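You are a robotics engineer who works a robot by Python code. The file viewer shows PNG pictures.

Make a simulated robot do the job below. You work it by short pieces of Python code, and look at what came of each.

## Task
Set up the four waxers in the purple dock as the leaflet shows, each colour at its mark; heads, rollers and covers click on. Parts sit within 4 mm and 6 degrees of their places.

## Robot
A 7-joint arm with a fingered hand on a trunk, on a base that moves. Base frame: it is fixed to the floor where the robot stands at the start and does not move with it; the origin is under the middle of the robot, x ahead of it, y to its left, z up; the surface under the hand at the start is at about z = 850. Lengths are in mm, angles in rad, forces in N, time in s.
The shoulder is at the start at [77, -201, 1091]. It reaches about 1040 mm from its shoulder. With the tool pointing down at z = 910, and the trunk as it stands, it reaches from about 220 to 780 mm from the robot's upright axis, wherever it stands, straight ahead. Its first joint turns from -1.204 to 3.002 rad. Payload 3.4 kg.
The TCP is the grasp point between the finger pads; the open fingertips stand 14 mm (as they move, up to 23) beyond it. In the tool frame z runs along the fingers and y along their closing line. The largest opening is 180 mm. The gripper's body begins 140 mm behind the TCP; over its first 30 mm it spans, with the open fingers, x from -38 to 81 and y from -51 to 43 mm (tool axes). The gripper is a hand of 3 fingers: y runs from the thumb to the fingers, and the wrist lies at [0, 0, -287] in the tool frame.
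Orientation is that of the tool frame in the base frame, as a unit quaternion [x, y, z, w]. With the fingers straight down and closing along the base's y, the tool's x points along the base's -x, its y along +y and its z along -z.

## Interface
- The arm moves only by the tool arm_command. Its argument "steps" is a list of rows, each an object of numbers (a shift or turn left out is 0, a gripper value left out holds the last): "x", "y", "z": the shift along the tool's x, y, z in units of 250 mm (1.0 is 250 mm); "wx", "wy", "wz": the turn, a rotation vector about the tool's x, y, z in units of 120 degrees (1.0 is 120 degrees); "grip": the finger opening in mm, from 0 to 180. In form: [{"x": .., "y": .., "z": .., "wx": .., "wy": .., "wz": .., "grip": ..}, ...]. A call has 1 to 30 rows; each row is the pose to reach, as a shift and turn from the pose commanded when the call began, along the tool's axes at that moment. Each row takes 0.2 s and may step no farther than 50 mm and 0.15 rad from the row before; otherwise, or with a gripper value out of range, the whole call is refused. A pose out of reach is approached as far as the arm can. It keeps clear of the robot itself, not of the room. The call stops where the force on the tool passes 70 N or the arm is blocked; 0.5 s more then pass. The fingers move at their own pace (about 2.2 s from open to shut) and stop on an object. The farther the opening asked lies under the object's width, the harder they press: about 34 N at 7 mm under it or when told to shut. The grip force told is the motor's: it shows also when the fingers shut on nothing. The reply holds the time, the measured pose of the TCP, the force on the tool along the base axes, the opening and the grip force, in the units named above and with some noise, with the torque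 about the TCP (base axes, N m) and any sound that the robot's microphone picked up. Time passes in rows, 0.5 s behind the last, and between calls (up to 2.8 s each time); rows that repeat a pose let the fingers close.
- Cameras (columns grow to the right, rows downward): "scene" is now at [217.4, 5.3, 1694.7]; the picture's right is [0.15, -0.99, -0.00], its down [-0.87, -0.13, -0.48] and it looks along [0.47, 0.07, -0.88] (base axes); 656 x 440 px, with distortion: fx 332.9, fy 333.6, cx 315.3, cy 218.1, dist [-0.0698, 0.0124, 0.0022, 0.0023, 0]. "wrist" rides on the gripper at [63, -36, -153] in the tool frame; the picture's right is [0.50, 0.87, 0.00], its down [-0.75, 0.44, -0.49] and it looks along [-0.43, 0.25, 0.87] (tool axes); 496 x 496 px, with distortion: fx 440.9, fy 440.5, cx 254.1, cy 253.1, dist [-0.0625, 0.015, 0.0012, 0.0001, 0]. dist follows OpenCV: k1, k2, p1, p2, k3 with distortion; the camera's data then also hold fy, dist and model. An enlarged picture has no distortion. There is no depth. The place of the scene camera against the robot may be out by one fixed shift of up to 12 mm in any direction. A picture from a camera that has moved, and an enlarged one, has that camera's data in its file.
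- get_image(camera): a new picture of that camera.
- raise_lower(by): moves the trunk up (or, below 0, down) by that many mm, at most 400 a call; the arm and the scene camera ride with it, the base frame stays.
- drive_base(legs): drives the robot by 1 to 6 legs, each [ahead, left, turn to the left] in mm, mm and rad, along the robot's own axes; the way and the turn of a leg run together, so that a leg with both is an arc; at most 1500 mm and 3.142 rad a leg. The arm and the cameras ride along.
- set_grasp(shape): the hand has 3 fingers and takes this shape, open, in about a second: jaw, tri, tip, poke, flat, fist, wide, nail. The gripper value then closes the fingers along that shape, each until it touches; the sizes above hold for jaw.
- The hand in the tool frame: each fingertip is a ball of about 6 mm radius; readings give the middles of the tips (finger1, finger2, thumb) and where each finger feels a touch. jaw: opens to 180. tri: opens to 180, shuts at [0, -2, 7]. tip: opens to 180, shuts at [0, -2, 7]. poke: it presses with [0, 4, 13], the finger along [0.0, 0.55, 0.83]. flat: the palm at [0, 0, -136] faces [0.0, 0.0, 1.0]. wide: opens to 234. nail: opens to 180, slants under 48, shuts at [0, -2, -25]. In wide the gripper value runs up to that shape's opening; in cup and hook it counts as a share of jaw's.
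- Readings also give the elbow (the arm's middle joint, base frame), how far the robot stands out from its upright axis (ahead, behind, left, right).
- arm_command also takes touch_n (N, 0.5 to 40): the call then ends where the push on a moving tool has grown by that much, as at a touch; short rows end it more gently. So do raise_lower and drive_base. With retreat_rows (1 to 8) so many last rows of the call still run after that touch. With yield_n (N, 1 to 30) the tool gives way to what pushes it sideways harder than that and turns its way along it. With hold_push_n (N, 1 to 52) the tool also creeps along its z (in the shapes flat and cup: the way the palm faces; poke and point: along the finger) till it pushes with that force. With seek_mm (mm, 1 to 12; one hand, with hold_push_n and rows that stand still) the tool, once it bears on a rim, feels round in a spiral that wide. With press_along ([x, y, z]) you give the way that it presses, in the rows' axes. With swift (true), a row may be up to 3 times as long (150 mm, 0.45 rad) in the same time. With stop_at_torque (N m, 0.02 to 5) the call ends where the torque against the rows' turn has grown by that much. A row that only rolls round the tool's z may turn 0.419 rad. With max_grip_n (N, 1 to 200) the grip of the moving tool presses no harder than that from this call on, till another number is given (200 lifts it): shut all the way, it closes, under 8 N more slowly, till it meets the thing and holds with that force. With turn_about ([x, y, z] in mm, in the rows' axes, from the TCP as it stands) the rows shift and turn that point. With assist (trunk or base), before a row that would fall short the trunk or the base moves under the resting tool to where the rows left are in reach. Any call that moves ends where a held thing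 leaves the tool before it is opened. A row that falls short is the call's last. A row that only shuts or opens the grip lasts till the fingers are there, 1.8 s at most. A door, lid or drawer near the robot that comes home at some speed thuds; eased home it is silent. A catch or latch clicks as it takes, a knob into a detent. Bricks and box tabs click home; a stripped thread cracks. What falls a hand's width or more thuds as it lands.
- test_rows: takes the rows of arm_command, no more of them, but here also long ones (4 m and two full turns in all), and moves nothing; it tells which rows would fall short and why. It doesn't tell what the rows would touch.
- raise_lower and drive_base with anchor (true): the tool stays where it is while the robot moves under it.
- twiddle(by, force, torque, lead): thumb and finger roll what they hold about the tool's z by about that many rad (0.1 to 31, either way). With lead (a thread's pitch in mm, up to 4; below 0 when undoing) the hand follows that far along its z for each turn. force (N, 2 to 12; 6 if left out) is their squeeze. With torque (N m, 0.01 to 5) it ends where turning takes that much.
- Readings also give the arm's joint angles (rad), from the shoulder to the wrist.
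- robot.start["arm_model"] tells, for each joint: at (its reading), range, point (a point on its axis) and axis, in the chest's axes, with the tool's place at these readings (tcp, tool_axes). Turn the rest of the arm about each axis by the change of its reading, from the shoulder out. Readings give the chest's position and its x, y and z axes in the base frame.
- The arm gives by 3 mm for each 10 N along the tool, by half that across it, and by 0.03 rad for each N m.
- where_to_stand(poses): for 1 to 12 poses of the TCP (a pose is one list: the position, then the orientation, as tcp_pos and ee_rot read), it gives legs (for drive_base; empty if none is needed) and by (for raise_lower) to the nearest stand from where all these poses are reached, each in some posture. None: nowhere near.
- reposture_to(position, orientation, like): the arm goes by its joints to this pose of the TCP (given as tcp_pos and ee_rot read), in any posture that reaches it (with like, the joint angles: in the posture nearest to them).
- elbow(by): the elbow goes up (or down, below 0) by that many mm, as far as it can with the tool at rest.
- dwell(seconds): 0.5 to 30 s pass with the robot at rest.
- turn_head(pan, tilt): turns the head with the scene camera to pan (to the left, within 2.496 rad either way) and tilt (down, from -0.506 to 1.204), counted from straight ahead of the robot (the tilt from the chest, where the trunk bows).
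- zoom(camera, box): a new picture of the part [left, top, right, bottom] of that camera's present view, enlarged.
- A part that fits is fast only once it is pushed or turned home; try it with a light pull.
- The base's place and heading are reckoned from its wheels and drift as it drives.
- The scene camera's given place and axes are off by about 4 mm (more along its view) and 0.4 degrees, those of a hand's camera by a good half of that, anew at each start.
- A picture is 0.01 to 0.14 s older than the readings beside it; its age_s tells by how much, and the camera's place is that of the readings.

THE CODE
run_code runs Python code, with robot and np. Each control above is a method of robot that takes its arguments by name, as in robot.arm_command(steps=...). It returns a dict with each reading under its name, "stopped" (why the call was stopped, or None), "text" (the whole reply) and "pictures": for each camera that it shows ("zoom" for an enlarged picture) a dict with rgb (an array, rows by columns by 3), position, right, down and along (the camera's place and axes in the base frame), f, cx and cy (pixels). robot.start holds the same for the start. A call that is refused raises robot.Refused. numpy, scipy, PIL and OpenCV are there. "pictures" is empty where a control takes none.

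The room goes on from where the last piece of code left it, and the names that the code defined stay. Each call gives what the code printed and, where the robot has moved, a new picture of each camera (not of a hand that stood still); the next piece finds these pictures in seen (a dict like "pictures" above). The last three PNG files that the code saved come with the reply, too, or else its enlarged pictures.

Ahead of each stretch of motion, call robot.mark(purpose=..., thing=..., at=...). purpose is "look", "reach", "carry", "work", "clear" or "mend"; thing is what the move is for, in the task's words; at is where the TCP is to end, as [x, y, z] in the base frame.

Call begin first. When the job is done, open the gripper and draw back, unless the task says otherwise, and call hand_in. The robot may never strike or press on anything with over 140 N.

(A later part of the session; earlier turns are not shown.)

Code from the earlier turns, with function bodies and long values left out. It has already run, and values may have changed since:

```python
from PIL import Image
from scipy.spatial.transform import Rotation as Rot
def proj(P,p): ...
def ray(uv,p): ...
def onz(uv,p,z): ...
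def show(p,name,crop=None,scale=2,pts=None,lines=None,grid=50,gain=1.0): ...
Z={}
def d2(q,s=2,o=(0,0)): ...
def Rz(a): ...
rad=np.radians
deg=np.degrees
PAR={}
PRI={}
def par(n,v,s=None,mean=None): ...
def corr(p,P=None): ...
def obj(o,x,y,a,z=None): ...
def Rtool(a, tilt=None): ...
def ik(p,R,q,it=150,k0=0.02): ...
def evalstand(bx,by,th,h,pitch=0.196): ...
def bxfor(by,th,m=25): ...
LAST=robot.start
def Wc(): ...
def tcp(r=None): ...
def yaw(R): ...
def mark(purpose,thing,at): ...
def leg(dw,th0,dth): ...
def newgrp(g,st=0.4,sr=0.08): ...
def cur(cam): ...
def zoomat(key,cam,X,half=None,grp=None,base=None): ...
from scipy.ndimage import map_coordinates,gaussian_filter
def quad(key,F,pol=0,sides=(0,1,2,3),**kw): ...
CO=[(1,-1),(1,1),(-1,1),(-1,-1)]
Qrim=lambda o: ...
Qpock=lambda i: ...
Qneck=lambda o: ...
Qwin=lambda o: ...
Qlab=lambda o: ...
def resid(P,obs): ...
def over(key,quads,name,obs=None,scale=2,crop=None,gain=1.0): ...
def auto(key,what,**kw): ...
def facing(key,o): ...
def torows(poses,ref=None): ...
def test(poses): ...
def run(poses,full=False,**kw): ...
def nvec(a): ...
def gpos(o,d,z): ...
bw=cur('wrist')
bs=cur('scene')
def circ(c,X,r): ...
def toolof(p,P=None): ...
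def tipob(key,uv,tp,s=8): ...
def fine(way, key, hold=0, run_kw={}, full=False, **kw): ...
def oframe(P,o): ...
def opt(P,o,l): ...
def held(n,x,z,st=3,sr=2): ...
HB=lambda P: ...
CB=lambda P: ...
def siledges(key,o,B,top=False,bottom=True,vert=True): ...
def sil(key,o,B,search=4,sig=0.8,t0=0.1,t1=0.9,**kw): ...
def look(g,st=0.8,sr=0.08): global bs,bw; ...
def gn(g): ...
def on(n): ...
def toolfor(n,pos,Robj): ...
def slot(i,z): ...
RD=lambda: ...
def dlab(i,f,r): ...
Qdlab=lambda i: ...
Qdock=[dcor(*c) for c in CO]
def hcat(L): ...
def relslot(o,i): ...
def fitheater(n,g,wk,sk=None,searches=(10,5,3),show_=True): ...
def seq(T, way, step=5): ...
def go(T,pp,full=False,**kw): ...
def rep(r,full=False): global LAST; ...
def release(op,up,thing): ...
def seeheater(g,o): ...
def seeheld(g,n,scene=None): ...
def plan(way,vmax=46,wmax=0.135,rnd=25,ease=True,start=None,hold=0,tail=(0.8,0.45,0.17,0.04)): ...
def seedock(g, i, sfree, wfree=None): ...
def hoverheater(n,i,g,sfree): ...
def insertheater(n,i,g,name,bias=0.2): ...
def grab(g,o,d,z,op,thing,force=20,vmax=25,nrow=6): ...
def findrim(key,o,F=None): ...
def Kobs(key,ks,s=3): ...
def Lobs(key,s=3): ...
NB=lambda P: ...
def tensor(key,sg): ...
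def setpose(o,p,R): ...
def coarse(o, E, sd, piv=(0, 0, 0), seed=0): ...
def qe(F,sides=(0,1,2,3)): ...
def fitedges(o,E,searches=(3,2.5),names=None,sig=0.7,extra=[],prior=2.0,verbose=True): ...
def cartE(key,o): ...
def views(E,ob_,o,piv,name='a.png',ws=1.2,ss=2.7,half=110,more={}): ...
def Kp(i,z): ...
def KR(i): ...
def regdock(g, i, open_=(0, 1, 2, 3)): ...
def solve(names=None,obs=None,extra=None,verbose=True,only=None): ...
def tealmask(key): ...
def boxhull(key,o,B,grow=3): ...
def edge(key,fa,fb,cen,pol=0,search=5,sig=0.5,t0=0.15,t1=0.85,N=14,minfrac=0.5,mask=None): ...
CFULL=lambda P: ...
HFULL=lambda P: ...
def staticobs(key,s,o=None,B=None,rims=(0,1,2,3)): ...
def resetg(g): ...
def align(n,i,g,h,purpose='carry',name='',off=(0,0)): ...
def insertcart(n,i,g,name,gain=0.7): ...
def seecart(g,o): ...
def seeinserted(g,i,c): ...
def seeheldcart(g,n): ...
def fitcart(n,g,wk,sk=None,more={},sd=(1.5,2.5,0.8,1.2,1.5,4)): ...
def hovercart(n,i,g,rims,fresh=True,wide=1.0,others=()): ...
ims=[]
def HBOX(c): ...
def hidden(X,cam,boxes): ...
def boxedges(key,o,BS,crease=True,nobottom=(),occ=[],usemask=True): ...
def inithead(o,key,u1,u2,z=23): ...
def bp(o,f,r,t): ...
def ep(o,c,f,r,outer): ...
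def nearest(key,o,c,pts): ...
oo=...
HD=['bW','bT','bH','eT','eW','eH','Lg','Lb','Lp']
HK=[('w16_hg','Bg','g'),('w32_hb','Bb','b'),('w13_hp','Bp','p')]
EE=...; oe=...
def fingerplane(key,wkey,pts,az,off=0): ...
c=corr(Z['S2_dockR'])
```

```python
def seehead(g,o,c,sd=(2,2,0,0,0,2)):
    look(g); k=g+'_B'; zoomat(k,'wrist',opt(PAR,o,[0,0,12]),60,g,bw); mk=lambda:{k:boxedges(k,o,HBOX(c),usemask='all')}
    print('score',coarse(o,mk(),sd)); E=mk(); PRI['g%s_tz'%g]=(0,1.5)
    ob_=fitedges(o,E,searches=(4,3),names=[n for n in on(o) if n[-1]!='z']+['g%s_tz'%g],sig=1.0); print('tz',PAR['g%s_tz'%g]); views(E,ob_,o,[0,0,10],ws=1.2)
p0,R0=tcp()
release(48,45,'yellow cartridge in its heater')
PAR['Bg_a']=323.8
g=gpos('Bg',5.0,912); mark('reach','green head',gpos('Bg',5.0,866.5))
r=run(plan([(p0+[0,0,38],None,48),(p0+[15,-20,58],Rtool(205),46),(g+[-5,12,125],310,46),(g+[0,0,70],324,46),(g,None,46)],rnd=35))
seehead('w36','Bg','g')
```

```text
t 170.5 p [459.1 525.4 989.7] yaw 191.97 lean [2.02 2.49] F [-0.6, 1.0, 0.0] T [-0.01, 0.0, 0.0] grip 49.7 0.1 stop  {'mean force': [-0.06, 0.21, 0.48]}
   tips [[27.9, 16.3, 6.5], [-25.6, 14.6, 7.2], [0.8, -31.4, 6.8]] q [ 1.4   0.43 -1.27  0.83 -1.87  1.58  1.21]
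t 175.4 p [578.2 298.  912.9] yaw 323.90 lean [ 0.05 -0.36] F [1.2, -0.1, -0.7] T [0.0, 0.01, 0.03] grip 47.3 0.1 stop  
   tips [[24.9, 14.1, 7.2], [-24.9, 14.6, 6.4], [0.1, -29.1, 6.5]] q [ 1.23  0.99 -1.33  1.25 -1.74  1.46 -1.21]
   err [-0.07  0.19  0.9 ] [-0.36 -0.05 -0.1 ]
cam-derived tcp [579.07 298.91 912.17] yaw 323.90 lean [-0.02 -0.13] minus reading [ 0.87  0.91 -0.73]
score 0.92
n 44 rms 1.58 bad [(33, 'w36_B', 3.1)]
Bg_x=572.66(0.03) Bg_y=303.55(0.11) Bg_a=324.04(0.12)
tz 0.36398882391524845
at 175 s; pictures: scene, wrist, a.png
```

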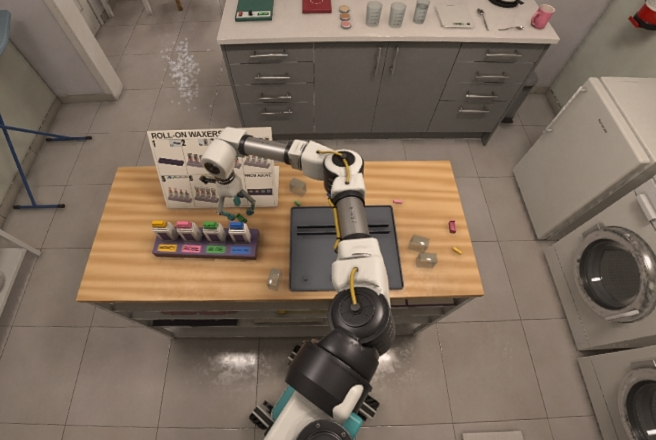

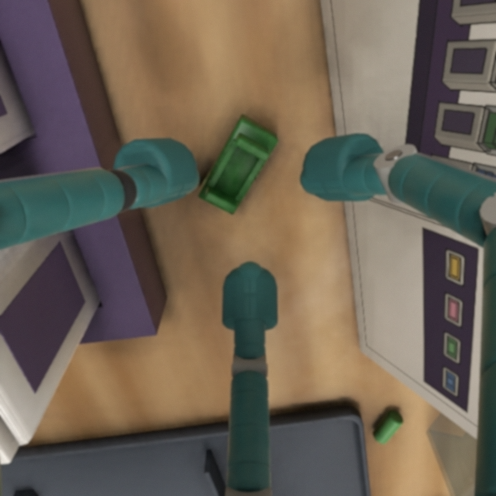

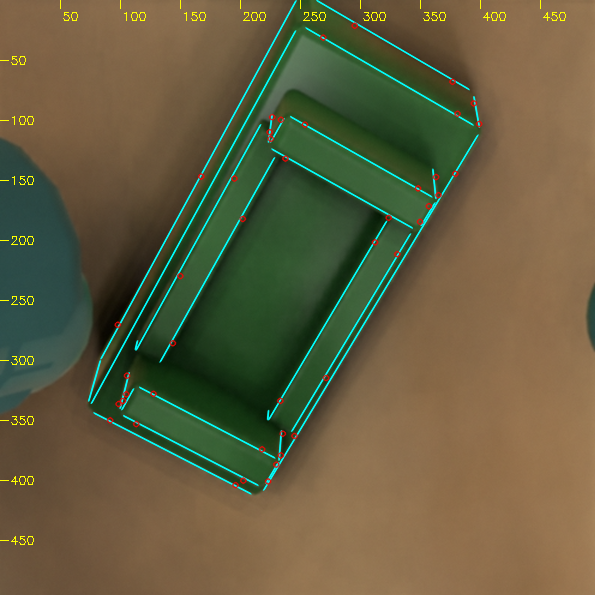

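```python
c=corr(Z['w36']); A,B=onz([(323,20),(360,340)],c,PAR['zt']); print(A,B)
g=gpos('Bg',6.0,866.5); n=np.cross(B-A,[0,0,1]); n/=np.linalg.norm(n); n*=np.sign(n[0]); print('tcp to leaflet foot',(A-g)@n)
A,B=onz([(78,0),(166,305)],c,PAR['zt']); print('tcp to dock',(g-A)@nvec(2.4),(g-B)@nvec(2.4))
k='S36'; newgrp(k,1.5,0.1); zoomat('S36_L','scene',Kp(0,90)+[0,-50,0],None,k,bs); zoomat('S36_R','scene',Kp(3,90)+[0,50,0],None,k,bs)
for i in range(4):
    p=Kp(i,5); obj('I%d'%i,p[0],p[1],PAR['K%d_a'%i],p[2]-PAR['zt'])
def Iedges(key,i):
    o='I%d'%i; up=lambda P:(np.array([-P['cT']/2,-P['cW']/2,P['cH']-11]),np.array([P['cT']/2,P['cW']/2,P['cH']]),P['cR'])
    return boxedges(key,o,[up,NB],nobottom=(0,),usemask='all')
def Kstatic(key,s):
    m=tealmask(key); ob_=Lobs(key,s)+sum([quad(key,Qwin('K%d'%j),1,search=s,mask=m) for j in range(4)],[]); return ob_
for s in (5,3):
    st=Kstatic('S36_L',s)+Kstatic('S36_R',s)
    for j in range(4):
        for n_ in on('K%d'%j): PRI[n_]=(PAR[n_],0.6 if n_[-1]!='z' else 0.05)
    solve(gn(k)+sum([on('K%d'%j) for j in range(4)],[]),st,verbose=s==3,only=('K',))
EE={'S36_L':[], 'S36_R':[]}; oo=[]
for i in range(4):
    key='S36_L' if i<2 else 'S36_R'; o='I%d'%i; p=Kp(i,5); PAR.update({o+'_x':p[0],o+'_y':p[1]})
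    coarse(o,{key:Iedges(key,i)},[0.3,0.3,2,0,0,0.3],(0,0,120)); E={key:Iedges(key,i)}
    PRI[o+'_x']=(p[0],0.4); PRI[o+'_y']=(p[1],0.4); PRI[o+'_a']=(PAR['K%d_a'%i],1); PRI[o+'_z']=(p[2]-PAR['zt'],3)
    ob_=sum([edge(key,a,b,lambda P:np.zeros(3),0,search=2.5,sig=0.7,t0=0.1,t1=0.9) for a,b in E[key]],[]); solve(on(o),ob_,verbose=False); oo+=ob_; EE[key]+=E[key]
    print(o,KR(i).T@(oframe(PAR,o)[0]-Kp(i,0)),PAR[o+'_a']-PAR['K%d_a'%i])
Image.fromarray(np.vstack([over(k_,EE[k_],None,None,scale=2.4,crop=(100,120,560,290)) for k_ in EE])).save('a.png')
```

```text
[617.1  362.57 852.03] [634.53 181.02 852.03]
tcp to leaflet foot 45.37172959948917
tcp to dock 60.08455279848708 61.43680383574162
n 104 rms 0.2 bad []
K0_x=469.84(0.17) K0_y=531.17(0.28) K0_z=13.48(0.05) K0_a=182.87(0.36) K1_x=473.58(0.13) K1_y=446.13(0.20) K1_z=13.51(0.05) K1_a=183.11(0.32) K2_x=477.71(0.13) K2_y=359.22(0.19) K2_z=13.32(0.05) K2_a=182.69(0.33) K3_x=481.80(0.18) K3_y=273.32(0.23) K3_z=13.50(0.05) K3_a=182.75(0.42)
I0 [-0.04  0.12  5.19] -0.04048486178959365
I1 [ 0.39 -0.35  6.38] -0.1013263824830517
I2 [-0.01 -0.13  7.42] -0.431902756263014
I3 [-0.34  0.63  7.04] 0.1909210606047793
at 175 s; pictures: a.png
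```

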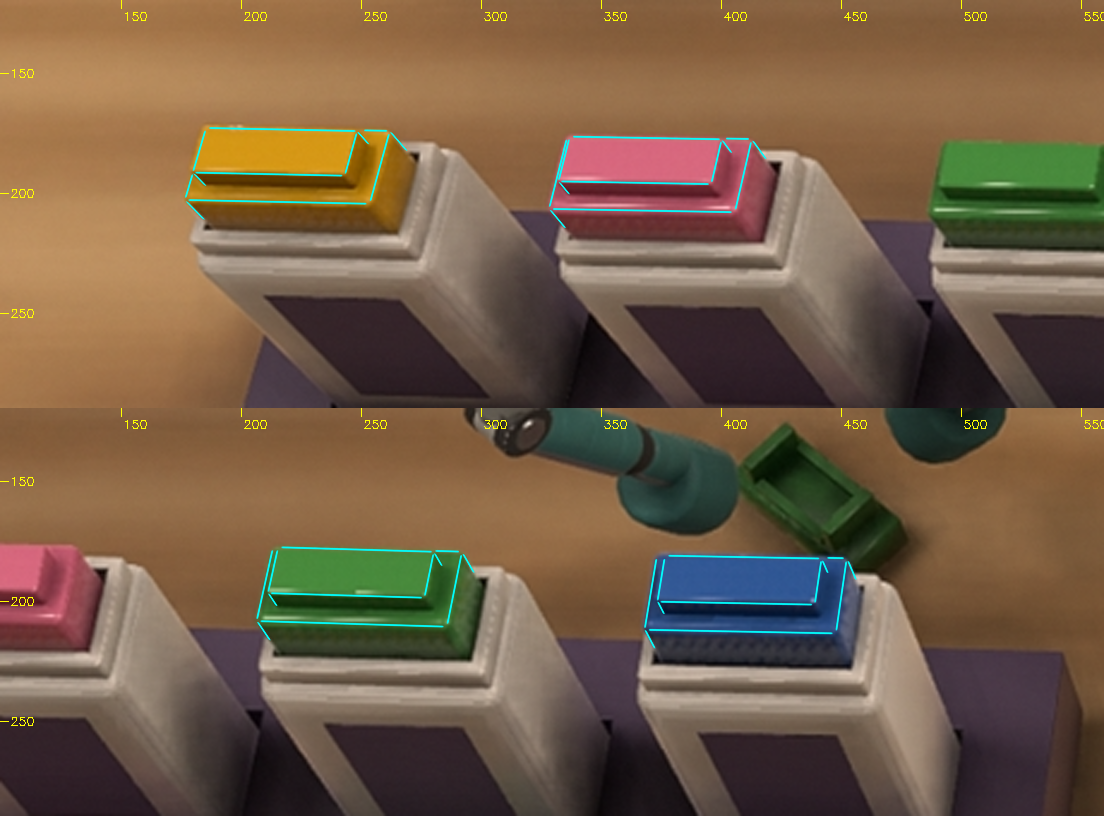

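```python
def godown(g,o,d,zlow,op,thing,touch=2.5):
    T=toolof(Z[g]); q=gpos(o,d,zlow); Rn=Rtool(PAR[o+'_a']); mark('reach',thing,q+[0,0,3])
    pp=seq(T,[(np.r_[q[:2],T[0][2]-14],Rn,5,op),(q+[0,0,7],Rn,5,op),(q,Rn,2,op)])
    return go(T,pp,touch_n=touch)
r=godown('w36','Bg',6.0,862.5,46,'green head')
look('w37'); 
```

```text
t 178.8 p [578.1 297.4 864.9] yaw 324.36 lean [ 0.1 -0.2] F [0.4, -0.3, 1.0] T [-0.01, 0.0, -0.02] grip 46.5 0.2 stop stopped in row 13: the force on the tool changed by as much as was asked; the commanded pose now lies on the r {'touch': [[25.6, 14.2, 14.0], None, None]}
   tips [[24.9, 14.1, 7.2], [-24.9, 14.6, 6.4], [0.1, -29.1, 6.5]] q [ 1.16  0.96 -1.35  1.2  -1.76  1.38 -1.24]
   err [ 1.45 -1.72  2.03]
cam-derived tcp [576.58 298.67 865.11] yaw 324.30 lean [ 0.02 -0.09] minus reading [-1.52  1.27  0.21]
at 179 s; pictures: scene, wrist
```

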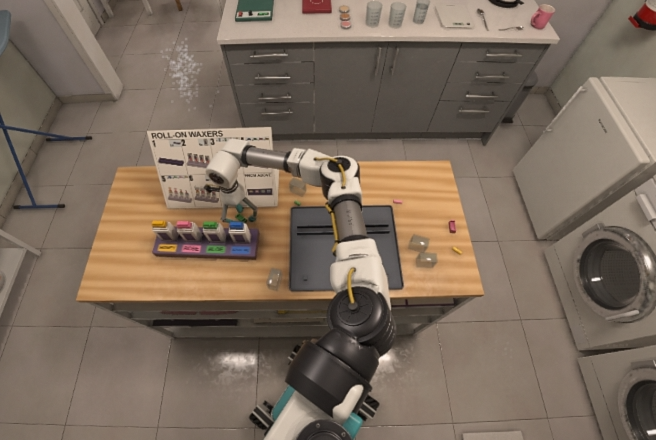

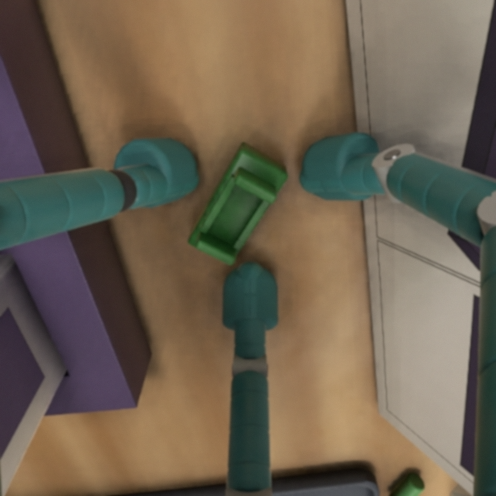

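```python
def closeup(force,up=1.0,n=8):
    return rep(robot.arm_command(steps=[{'z':-up/250,'grip':0}]*n,max_grip_n=force))
def seeheldhead(g,n,c,sd=(1.5,2,1.0,2,3,3),ws=1.2):
    look(g); k=g+'_G'; o=n+'@'+g; zoomat(k,'wrist',opt(PAR,o,[0,0,12]),75,g,bw); mk=lambda:{k:boxedges(k,o,HBOX(c),usemask='all')}
    print('score',coarse(o,mk(),sd,(0,0,10)),coarse(o,mk(),np.array(sd)/2,(0,0,10))); E=mk()
    ob_=fitedges(o,E,searches=(4,3),sig=1.0); views(E,ob_,o,[0,0,10],ws=ws)
mark('work','grip the green head',tcp()[0])
r=closeup(7)
held('G9',-6,-14); seeheldhead('w38','G9','g',ws=1.5)
```

```text
t 180.8 p [576.4 299.  866.1] yaw 324.36 lean [ 0.06 -0.36] F [-0.2, -0.1, 0.5] T [0.0, 0.01, 0.02] grip 23.4 6.9 stop  {'mean force': [-0.08, -0.18, 0.28], 'touch': [[8.5, 3.8, 8.1], [-10.1, 3.4, 5.4], [0.2, -15.5, 7.3]]}
   tips [[7.8, 7.8, 6.4], [-10.7, 8.1, 6.0], [-0.1, -20.7, 6.9]] q [ 1.16  0.96 -1.35  1.21 -1.76  1.38 -1.23]
cam-derived tcp [577.23 298.42 864.78] yaw 324.43 lean [-0.03 -0.22] minus reading [ 0.83 -0.58 -1.32]
score 0.93 0.96
n 30 rms 1.25 bad []
G9_x=-5.75(0.08) G9_y=0.31(0.16) G9_z=-12.84(0.30) G9_a=1.09(0.14) G9_rx=-1.17(0.32) G9_ry=-3.95(0.29)
at 181 s; pictures: scene, wrist, a.png
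```

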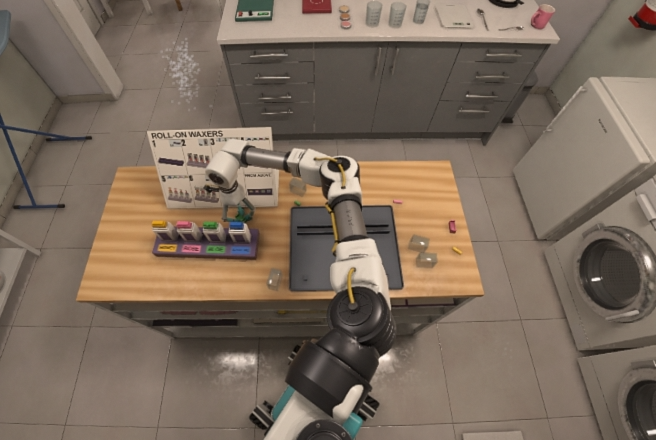

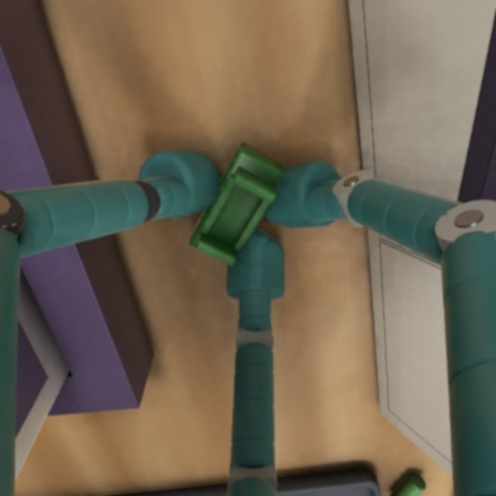

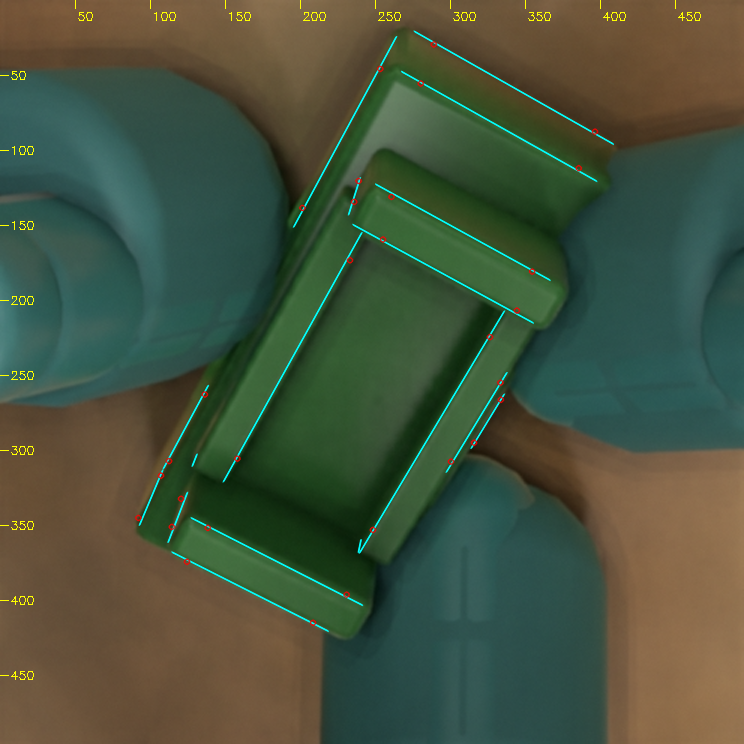

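```python
print(LAST['time_s'], tcp()[0])
for i in range(4): PAR['I%d_z'%i]=PAR['K%d_z'%i]+6.5
def Ip(i,z): return opt(PAR,'I%d'%i,[0,0,z])
def IR(i,flip=0): return oframe(PAR,'I%d'%i)[1]@Rz(np.pi*flip)
BFULL=lambda P:(np.array([-P['bT']/2,-P['bW']/2,0]),np.array([P['bT']/2,P['bW']/2,P['eH']]),0)
def cutmask(key,E,m):
    out=[]; c=corr(Z[key])
    for fa,fb in E:
        ts=np.linspace(0,1,30); W=fa(PAR)+ts[:,None]*(fb(PAR)-fa(PAR)); uv=proj(W,c)
        ii=np.clip(np.round(uv).astype(int),0,np.array(m.shape[::-1])-1); ok=~m[ii[:,1],ii[:,0]]
        d=np.diff(np.r_[0,ok.astype(int),0])
        for s,e in zip(np.where(d==1)[0],np.where(d==-1)[0]):
            if np.linalg.norm(uv[e-1]-uv[s])>9: out.append(tuple((lambda P,t=t,fa=fa,fb=fb:fa(P)*(1-t)+fb(P)*t) for t in (ts[s],ts[e-1])))
    return out
def eobs(E,s,sig=1.0): return sum([edge(k,a,b,lambda P:np.zeros(3),0,search=s*(1 if k[0]=='w' else 0.7),sig=sig if k[0]=='w' else 0.6,t0=0.08,t1=0.92,minfrac=0.45) for k,L in E.items() for a,b in L],[])
def hoverhead(n,c,i,g,flip=0,fresh=True,wide=1.0,seat=False):
    o=n+'@'+g; wk,dk,sk=g+'_G',g+'_D','S'+g; I='I%d'%i
    if fresh:
        look(g); newgrp('S'+g,1.5,0.1)
        zoomat(dk,'wrist',Kp(i,60),150,g,bw); zoomat(sk,'scene',Kp(i,100)+[0,-20 if i<2 else 20,0],None,'S'+g,bs); zoomat(wk,'wrist',(opt(PAR,o,[0,0,10])+Ip(i,115))/2,85,g,bw)
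    resetg(g); resetg('S'+g)
    mk=lambda ks:{k:boxedges(k,o,HBOX(c),usemask='all') for k in ks}
    s1=coarse(o,mk([wk]),np.array([0.8,0.8,0.6,1,1.5,1.5])*wide,(0,0,10)); fitedges(o,mk([wk]),searches=(4,),sig=1.0,verbose=False)
    for s in (7,3):
        st=staticobs(dk,s,o,BFULL,())+staticobs(sk,min(s,4),o,BFULL,()); solve(gn(g)+gn('S'+g),st,verbose=False)
    mi=lambda:{k:cutmask(k,Iedges(k,i),boxhull(k,o,BFULL,3)) for k in (wk,sk)}
    s2=coarse(I,{wk:mi()[wk]},[0.6,0.6,0,0,0,0.4],(0,0,120))
    for s in (4,3):
        E=mk([wk,sk]); EI=mi(); ob_=eobs(E,s)+eobs(EI,s)
        for k in on(n): PRI[k]=(PAR[k],1.5)
        for k in on(I): PRI[k]=(PAR[k],0.5 if k[-1]!='z' else 0.1)
        solve(on(n)+on(I)+gn(g)+gn('S'+g),ob_+st,verbose=s==3,only=(n,I))
    p,R=oframe(PAR,o); rel=IR(i).T@(p-Ip(i,PAR['cH'])); rot=deg(Rot.from_matrix(IR(i).T@R@Rz(np.pi*flip)).as_rotvec())
    print('score',s1,s2,'g',[round(PAR[k],2) for k in gn(g)],'\nrel to seat: pos',rel,'rot',rot)
    views({k:E[k]+EI[k] for k in E},ob_,o,[0,0,0],ws=1.3,ss=4,half=80); return rel,rot
p0,R0=tcp(); ph,Rh=toolfor('G9',Ip(2,PAR['cHt']+9),IR(2,1))
mark('carry','green head onto the green cartridge',ph-[0,0,16])
r=run(plan([(p0+[0,0,60],None),(p0+[-3,3,150],Rtool(340)),(ph+[30,-18,24],Rh),(ph+[2,-1,11],Rh),(ph,Rh)],rnd=30))
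rel,rot=hoverhead('G9','g',2,'w39',flip=1)
```

```text
180.8 [576.4 299.  866.1]
t 183.4 p [ 485.2  358.3 1017.2] yaw 1.10 lean [-3.9   1.26] F [0.2, 0.4, 0.4] T [0.01, -0.04, -0.02] grip 23.6 7.0 stop  {'touch': [[7.8, 4.0, 7.8], [-9.9, 3.8, 5.5], [0.1, -16.0, 7.4]]}
   tips [[7.7, 7.8, 5.1], [-8.7, 8.9, 4.9], [-0.1, -20.7, 6.9]] q [ 1.36  0.89 -1.28  1.36 -1.67  1.65 -1.66]
   err [ 0.86 -0.62 -1.3 ] [ 0.16 -0.07 -0.12]
cam-derived tcp [ 483.56  358.06 1017.65] yaw 1.12 lean [-4.15  1.17] minus reading [-1.64 -0.24  0.45]
n 128 rms 0.89 bad [(42, 'Sw39', 3.6), (43, 'Sw39', 3.9)]
G9_x=-5.92(0.08) G9_y=0.25(0.14) G9_z=-13.53(0.25) G9_a=1.17(0.15) G9_rx=-0.41(0.30) G9_ry=-3.77(0.32) I2_x=477.82(0.17) I2_y=358.70(0.17) I2_z=19.84(0.10) I2_a=182.69(0.37)
score 0.96 0.73 g [-0.28, -1.69, -0.73, -0.02, 0.01, 0.01] 
rel to seat: pos [ 1.54  1.93 13.39] rot [-0.83 -0.35 -0.46]
at 183 s; pictures: scene, wrist, a.png
```

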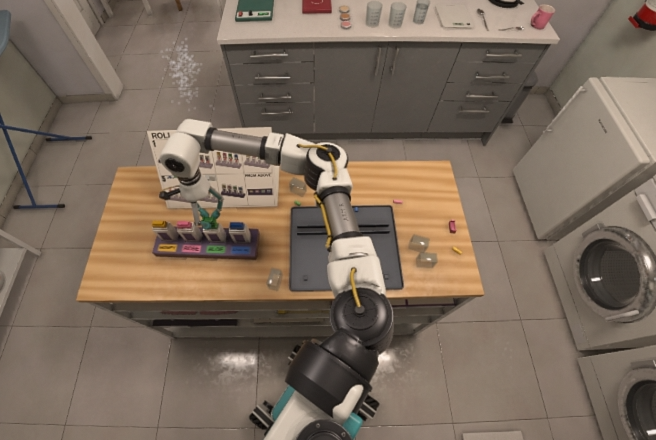

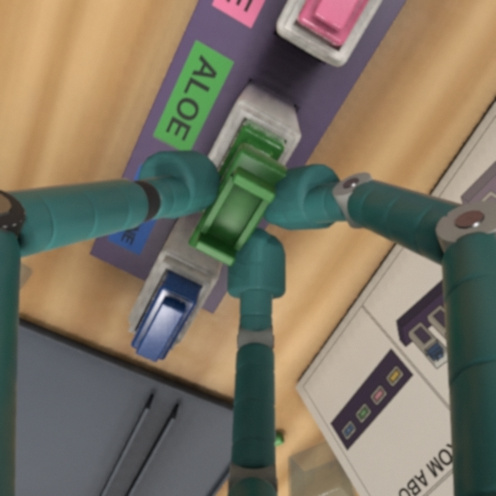

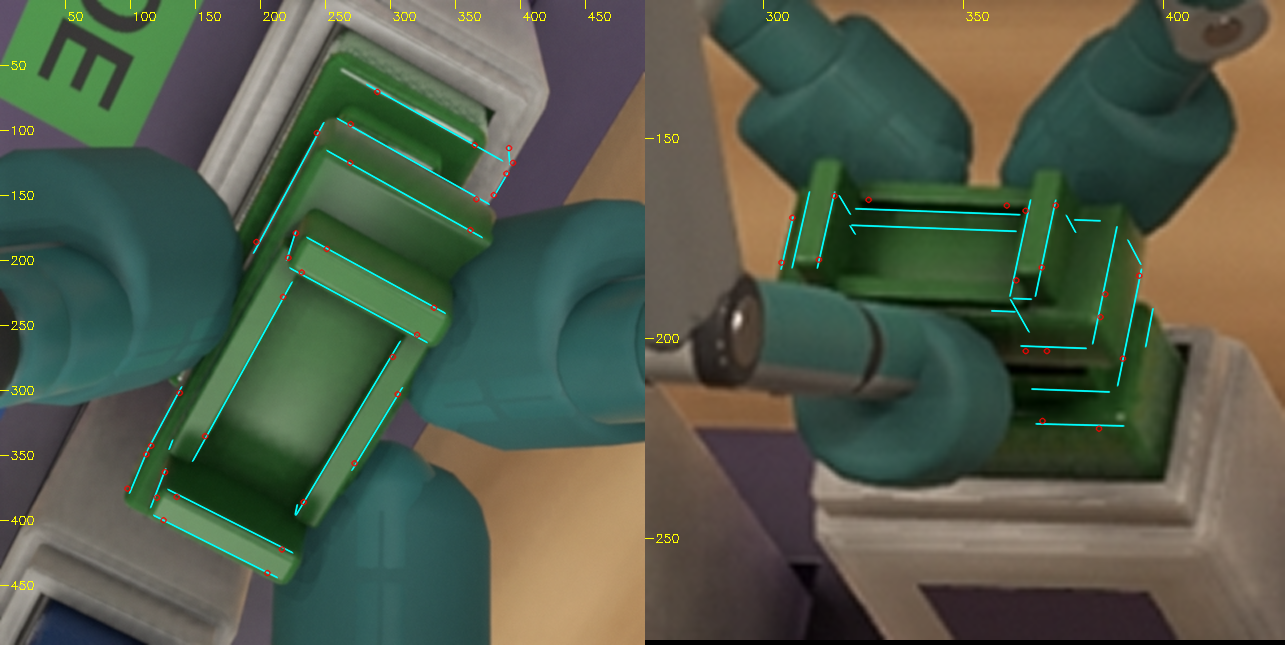

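```python
st=staticobs('w39_D',3,'G9@w39',BFULL,())
over('w39_D',[Qdlab(j) for j in range(4)]+[Qdock]+[Qrim('K%d'%j) for j in range(4)]+[Qneck('I%d'%j) for j in range(4)],'a.png',st,scale=2)
print([round(PAR[k],2) for k in gn('Sw39')])
over('Sw39',[Qdlab(j) for j in range(4)]+[Qwin('K%d'%j) for j in range(4)]+[Qneck('I%d'%j) for j in range(4)],'b.png',None,scale=2,crop=(0,120,656,420))
```

```text
[0.6, 0.33, 0.45, -0.01, 0.04, -0.03]
at 183 s; pictures: a.png, b.png
```

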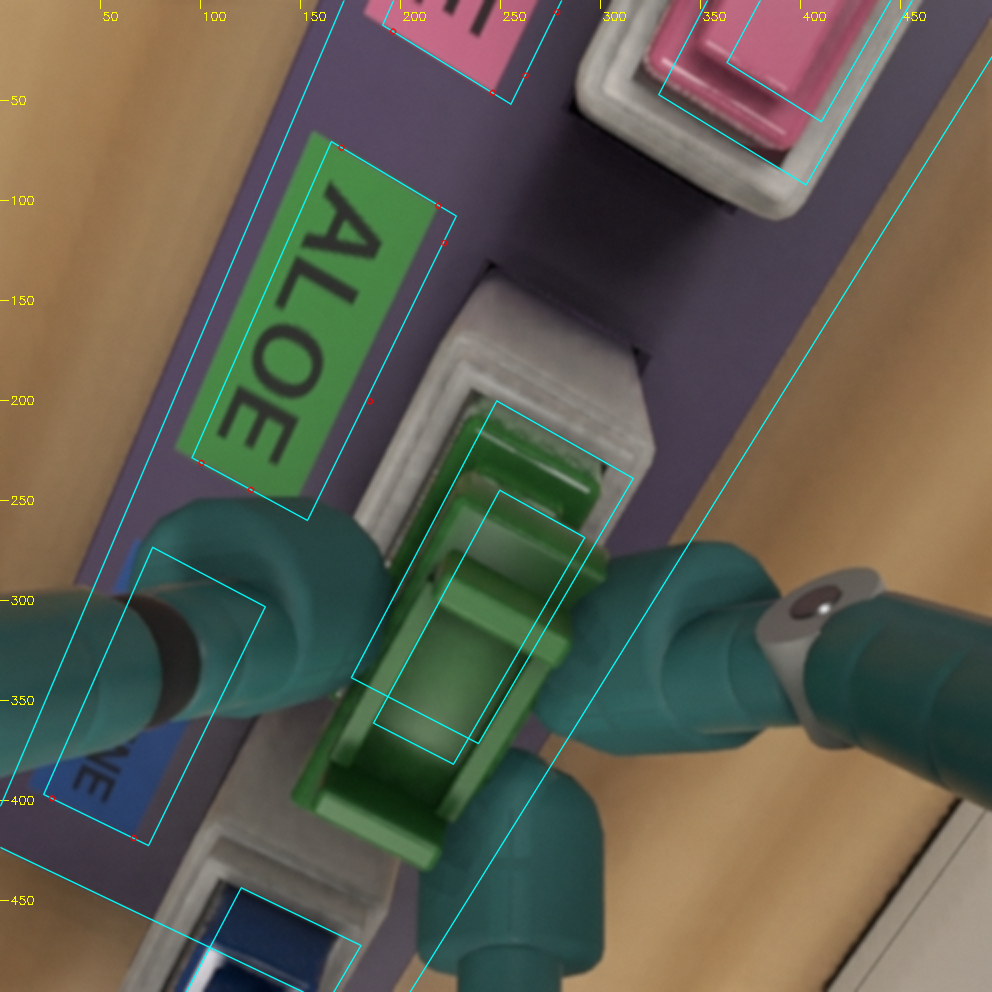

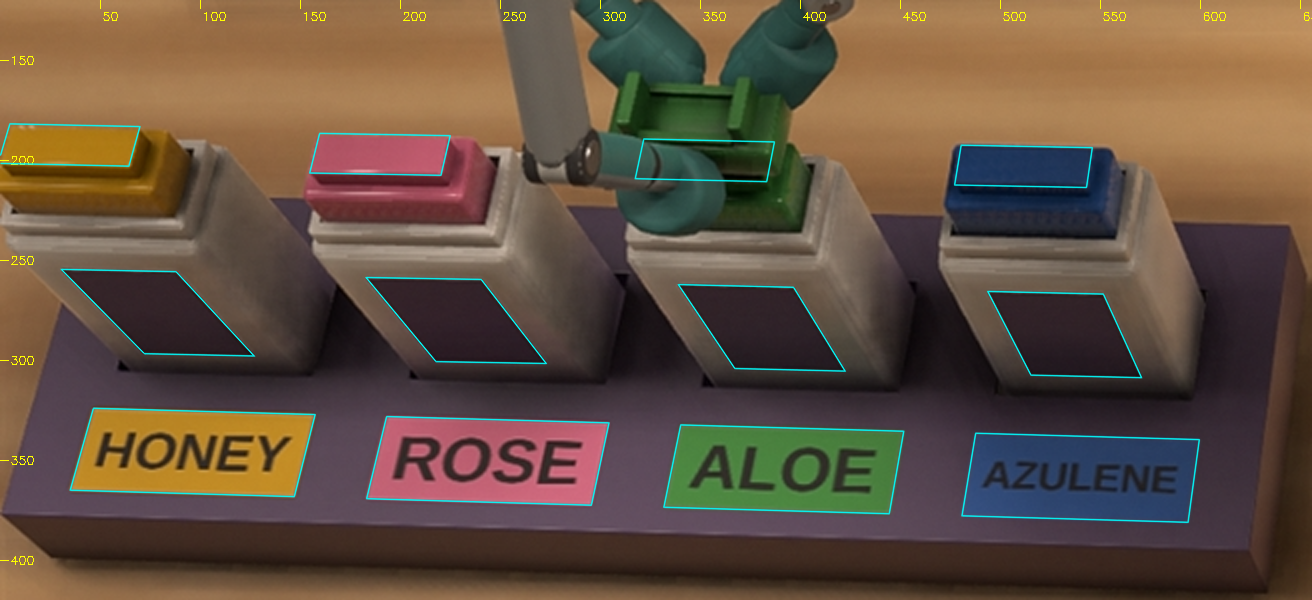

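```python
def coarsereg(g,key,o,B):
    m=tealmask(key)|boxhull(key,o,B,4)
    for j in range(4): m=m|boxhull(key,'K%d'%j,HFULL,3)
    E=cutmask(key,sum([qe(Qdlab(j)) for j in range(4)],[])+[qe(Qdock)[0]],m)
    c=corr(Z[key]); X=[];Nn=[]
    for a,b in E:
        A,B_=a(PAR),b(PAR); uv=proj([A,B_],c); d=uv[1]-uv[0]; l=np.linalg.norm(d)
        for t in np.linspace(0.05,0.95,int(np.clip(l/10,3,20))): X.append(A+t*(B_-A)); Nn.append([-d[1]/l,d[0]/l])
    X=np.array(X);Nn=np.array(Nn); G=np.array([(x,y,0) for x in np.arange(-7,7.1,0.35) for y in np.arange(-7,7.1,0.35)])
    uv=proj((X[None]-G[:,None]).reshape(-1,3),c); T=[map_coordinates(t,[uv[:,1],uv[:,0]],order=1).reshape(len(G),-1) for t in tensor(key,1)]
    s=(T[0]*Nn[:,0]**2+2*T[1]*Nn[:,0]*Nn[:,1]+T[2]*Nn[:,1]**2).mean(1); v=G[s.argmax()]
    for a,x in zip('xy',v): PAR['g%s_t%s'%(g,a)]+=x; PRI['g%s_t%s'%(g,a)]=(PAR['g%s_t%s'%(g,a)],2.0)
    PRI['g%s_tz'%g]=(0,1.5)
def hoverhead(n,c,i,g,flip=0,fresh=True,wide=1.0):
    o=n+'@'+g; wk,dk,sk=g+'_G',g+'_D','S'+g; I='I%d'%i
    if fresh:
        look(g); newgrp('S'+g,1.5,0.1)
        zoomat(dk,'wrist',Kp(i,60),150,g,bw); zoomat(sk,'scene',Kp(i,100)+[0,-20 if i<2 else 20,0],None,'S'+g,bs); zoomat(wk,'wrist',(opt(PAR,o,[0,0,10])+Ip(i,115))/2,85,g,bw)
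    resetg(g); resetg('S'+g)
    mk=lambda ks:{k:boxedges(k,o,HBOX(c),usemask='all') for k in ks}
    s1=coarse(o,mk([wk]),np.array([0.8,0.8,0.6,1,1.5,1.5])*wide,(0,0,10)); fitedges(o,mk([wk]),searches=(4,),sig=1.0,verbose=False)
    coarsereg(g,dk,o,BFULL)
    for s in (4,3):
        st=staticobs(dk,s,o,BFULL,())+staticobs(sk,min(s,4),o,BFULL,()); solve(gn(g)+gn('S'+g),st,verbose=False)
    mi=lambda:{k:cutmask(k,Iedges(k,i),boxhull(k,o,BFULL,3)) for k in (wk,sk)}
    s2=coarse(I,{wk:mi()[wk]},[0.6,0.6,0,0,0,0.4],(0,0,120))
    for s in (5,4,3):
        E=mk([wk,sk]); EI=mi(); ob_=eobs(E,s)+eobs(EI,s)
        for k in on(n): PRI[k]=(PAR[k],1.5)
        for k in on(I): PRI[k]=(PAR[k],0.5 if k[-1]!='z' else 0.1)
        solve(on(n)+on(I)+gn(g)+gn('S'+g),ob_+st,verbose=s==3,only=(n,I))
    p,R=oframe(PAR,o); rel=IR(i).T@(p-Ip(i,PAR['cH'])); rot=deg(Rot.from_matrix(IR(i).T@R@Rz(np.pi*flip)).as_rotvec())
    print('score',s1,s2,'g',[round(PAR[k],2) for k in gn(g)],'\nrel to seat: pos',rel,'rot',rot)
    views({k:E[k]+EI[k] for k in E},ob_,o,[0,0,0],ws=1.3,ss=4,half=80); return rel,rot
p=Kp(2,5); PAR.update(I2_x=p[0],I2_y=p[1],I2_a=182.4,I2_z=PAR['K2_z']+6.5)
rel,rot=hoverhead('G9','g',2,'w39',flip=1,fresh=False)
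```

```text
n 140 rms 0.66 bad []
G9_x=-5.96(0.08) G9_y=0.23(0.14) G9_z=-13.51(0.25) G9_a=1.21(0.15) G9_rx=-0.47(0.29) G9_ry=-3.57(0.30) I2_x=478.24(0.15) I2_y=358.75(0.15) I2_z=19.86(0.10) I2_a=183.18(0.34)
score 0.96 0.95 g [3.45, -1.63, -0.81, -0.0, 0.01, 0.06] 
rel to seat: pos [-1.75  2.03 13.3 ] rot [-0.79 -0.55 -0.87]
at 183 s; pictures: a.png
```

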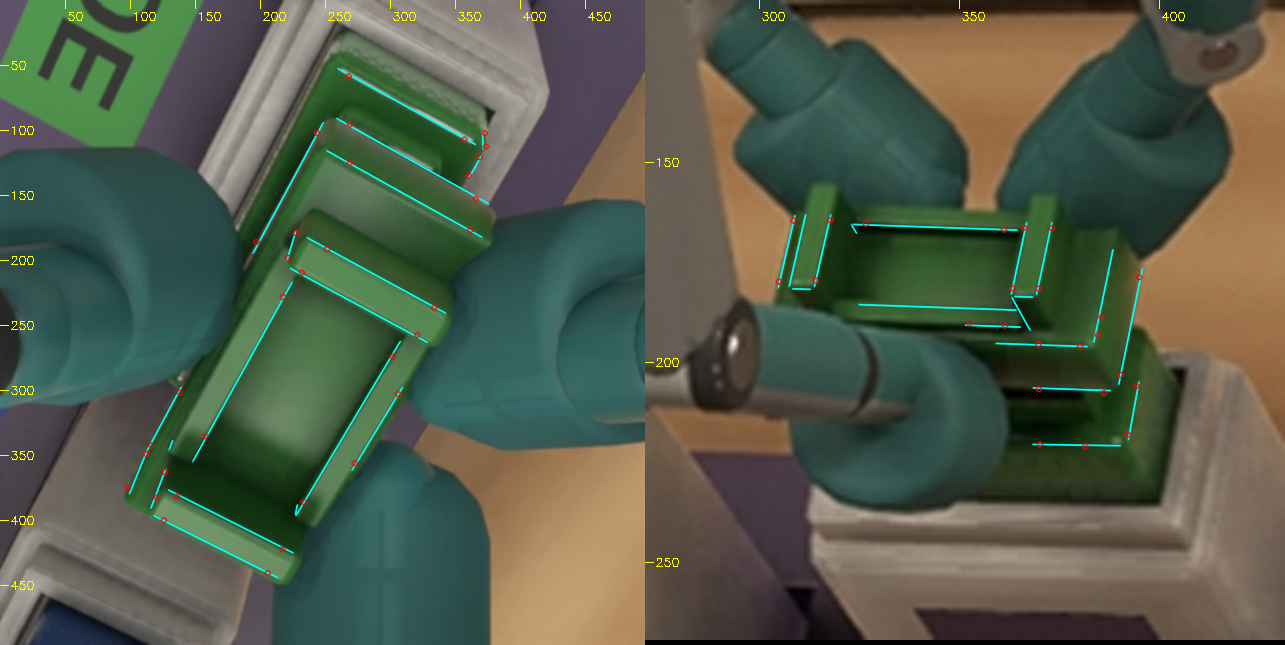

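```python
def alignto(n,g,pos,Robj,name,purpose='carry'):
    T=toolof(Z[g]); a,Ra=toolfor(n,pos,Robj); mark(purpose,name,a)
    rv=Rot.from_matrix(T[1].T@Ra).as_rotvec()
    return go(T,[(T[0]+(a-T[0])*s,T[1]@Rot.from_rotvec(rv*s).as_matrix()) for s in (0.35,0.75,0.95,1,1)])
r=alignto('G9','w39',Ip(2,PAR['cH']+9.3),IR(2,1),'green head onto the green cartridge')
rel,rot=hoverhead('G9','g',2,'w40',flip=1,wide=0.5)
```

```text
t 184.4 p [ 482.8  360.6 1013.9] yaw 1.56 lean [-3.49  0.68] F [0.3, -0.8, 0.2] T [-0.04, 0.03, 0.03] grip 23.6 7.0 stop  {'touch': [[8.1, 4.1, 8.0], [-10.1, 4.2, 5.5], [-0.4, -15.9, 7.2]]}
   tips [[7.7, 7.8, 5.1], [-8.7, 8.9, 4.9], [-0.1, -20.7, 6.9]] q [ 1.36  0.88 -1.28  1.36 -1.68  1.65 -1.66]
   err [-0.41  0.1   0.63]
cam-derived tcp [ 481.94  360.64 1013.65] yaw 1.59 lean [-3.55  0.75] minus reading [-0.86  0.04 -0.25]
n 138 rms 0.65 bad []
G9_x=-5.98(0.08) G9_y=0.20(0.13) G9_z=-13.46(0.24) G9_a=1.22(0.15) G9_rx=-0.62(0.27) G9_ry=-3.54(0.30) I2_x=478.14(0.18) I2_y=358.62(0.16) I2_z=19.86(0.10) I2_a=181.99(0.40)
score 0.96 0.96 g [2.74, -2.03, 0.09, 0.01, 0.0, 0.03] 
rel to seat: pos [ 0.24 -0.25 10.16] rot [-0.24  0.01  0.81]
at 184 s; pictures: scene, wrist, a.png
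```

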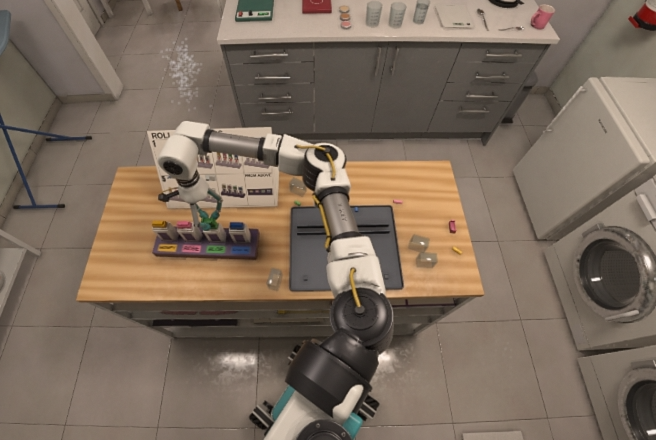

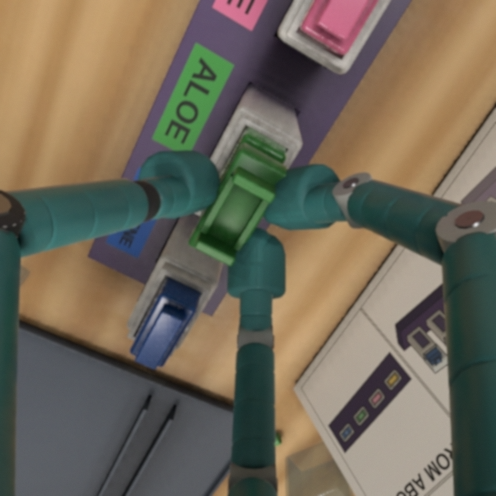

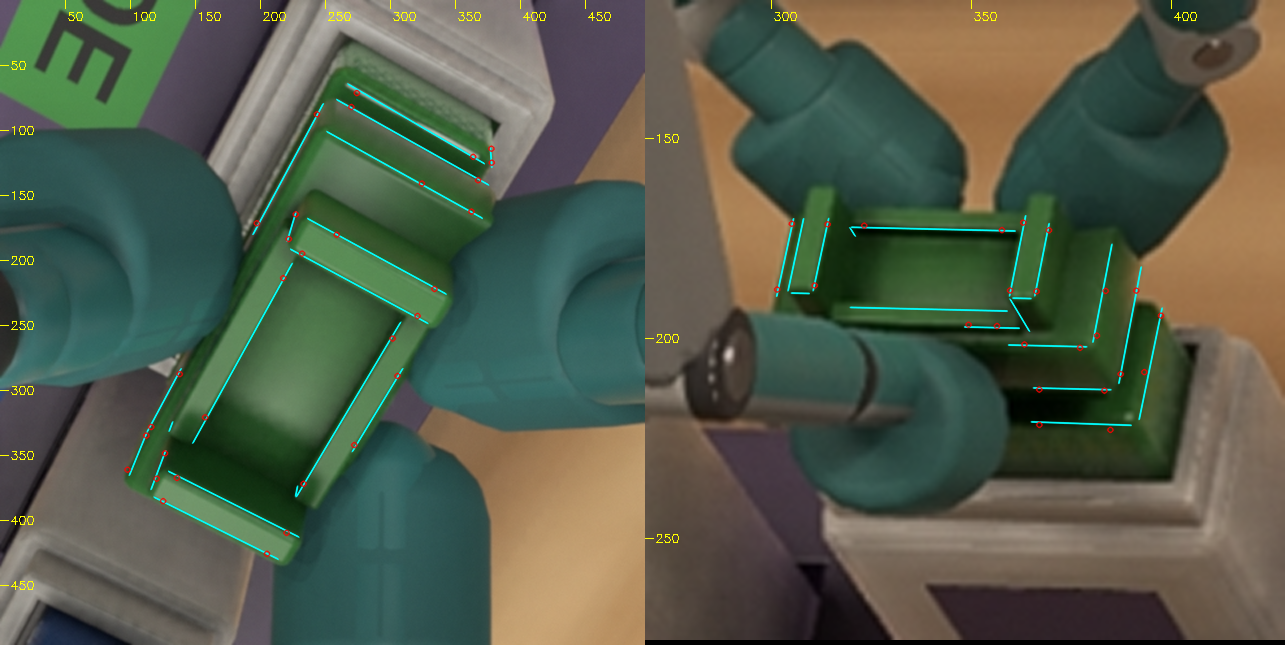

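```python
def down(dist,step=1.5,lat=(0,0,0),full=False,**kw):
    T=tcp(); a=T[0]+np.array(lat); pp=seq(T,([(a,None,2)] if np.any(lat) else [])+[(a-[0,0,dist],None,step)]); return go(T,pp,full=full,**kw)
mark('work','press the green head onto the cartridge',tcp()[0]-[0,0,10])
r=down(14,touch_n=6); print({k:v for k,v in r.items() if 'sound' in k or 'hear' in k})
rel,rot=hoverhead('G9','g',2,'w41',flip=1,wide=1.2)
```

```text
t 186.8 p [ 482.1  360.4 1006.3] yaw 1.73 lean [-3.49  0.68] F [-0.1, 0.0, 1.3] T [-0.03, 0.02, -0.03] grip 23.1 7.2 stop stopped in row 9: the force on the tool changed by as much as was asked; the commanded pose now lies on the ro {'touch': [[7.0, 3.7, 8.4], [-8.7, 4.1, 6.3], [0.1, -15.4, 6.4]]}
   tips [[6.7, 8.7, 6.3], [-8.6, 8.0, 5.0], [-0.1, -20.7, 6.9]] q [ 1.35  0.88 -1.28  1.36 -1.68  1.64 -1.66]
   err [-0.7 -0.2  6.4]
{}
cam-derived tcp [ 482.4   360.91 1007.69] yaw 1.58 lean [-3.55  0.71] minus reading [0.3  0.51 1.39]
Traceback (most recent call last):
  File "code84", line 6, in <module>
    rel,rot=hoverhead('G9','g',2,'w41',flip=1,wide=1.2)
            ~~~~~~~~~^^^^^^^^^^^^^^^^^^^^^^^^^^^^^^^^^^
  File "code82", line 27, in hoverhead
    s2=coarse(I,{wk:mi()[wk]},[0.6,0.6,0,0,0,0.4],(0,0,120))
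  File "code50", line 41, in coarse
    s=score(V,sg); top=V[np.argsort(-s)[:30]]
  File "code50", line 35, in score
    W=(np.einsum('vij,nj->vni',Rs,X)+piv+V[:,None,:3])@R.T+p
       ~~~~~~~~~^^^^^^^^^^^^^^^^^^^^
ValueError: einstein sum subscripts string contains too many subscripts for operand 1
at 187 s; pictures: scene, wrist, 378_zoom.png, 379_zoom.png, 380_zoom.png
```

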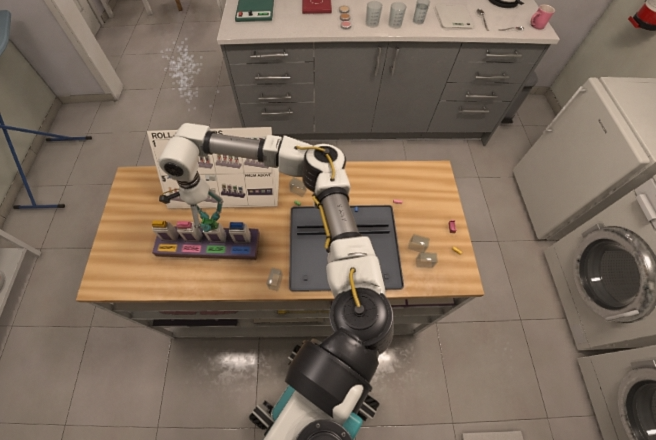

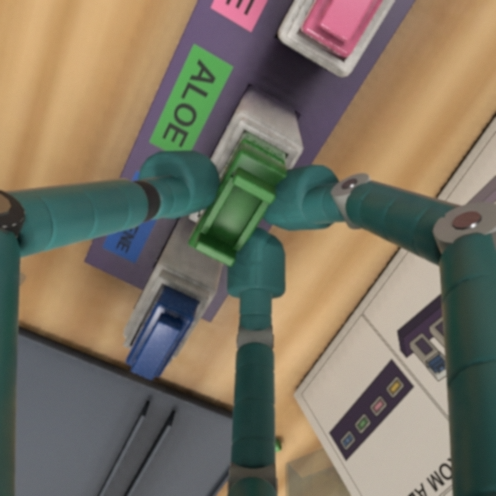

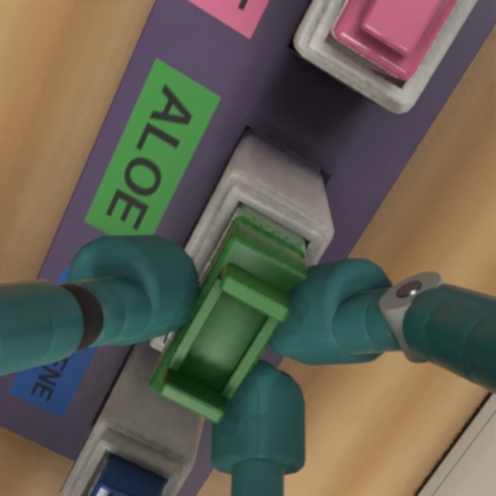

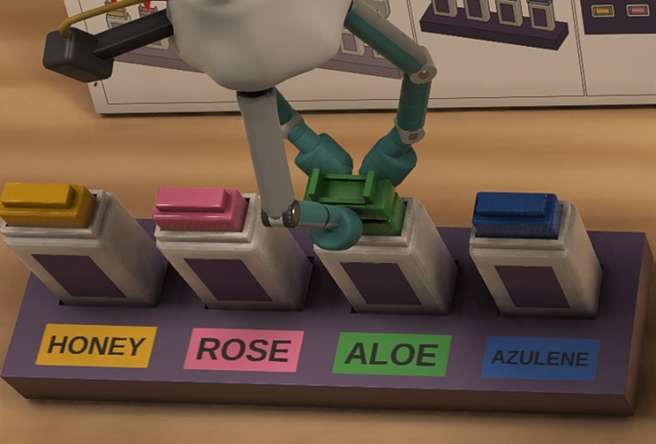

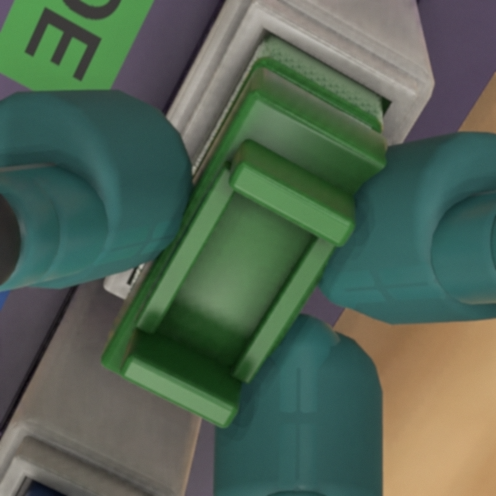

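```python
_coarse=coarse
def coarse(o,E,sd,piv=(0,0,0),seed=0):
    E={k:L for k,L in E.items() if len(L)}
    try: return _coarse(o,E,sd,piv,seed) if E else None
    except ValueError: return None
rel,rot=hoverhead('G9','g',2,'w41',flip=1,wide=1.2,fresh=False)
```

```text
n 122 rms 0.52 bad []
G9_x=-5.98(0.11) G9_y=0.29(0.12) G9_z=-13.15(0.25) G9_a=1.13(0.18) G9_rx=0.02(0.27) G9_ry=-3.03(0.40) I2_x=478.14(0.50) I2_y=358.62(0.50) I2_z=19.86(0.10) I2_a=181.99(0.50)
score 0.96 None g [1.98, -1.78, -1.03, 0.01, 0.0, 0.04] 
rel to seat: pos [ 0.48 -0.87  3.39] rot [-0.84 -0.5   0.71]
at 187 s; pictures: a.png
```

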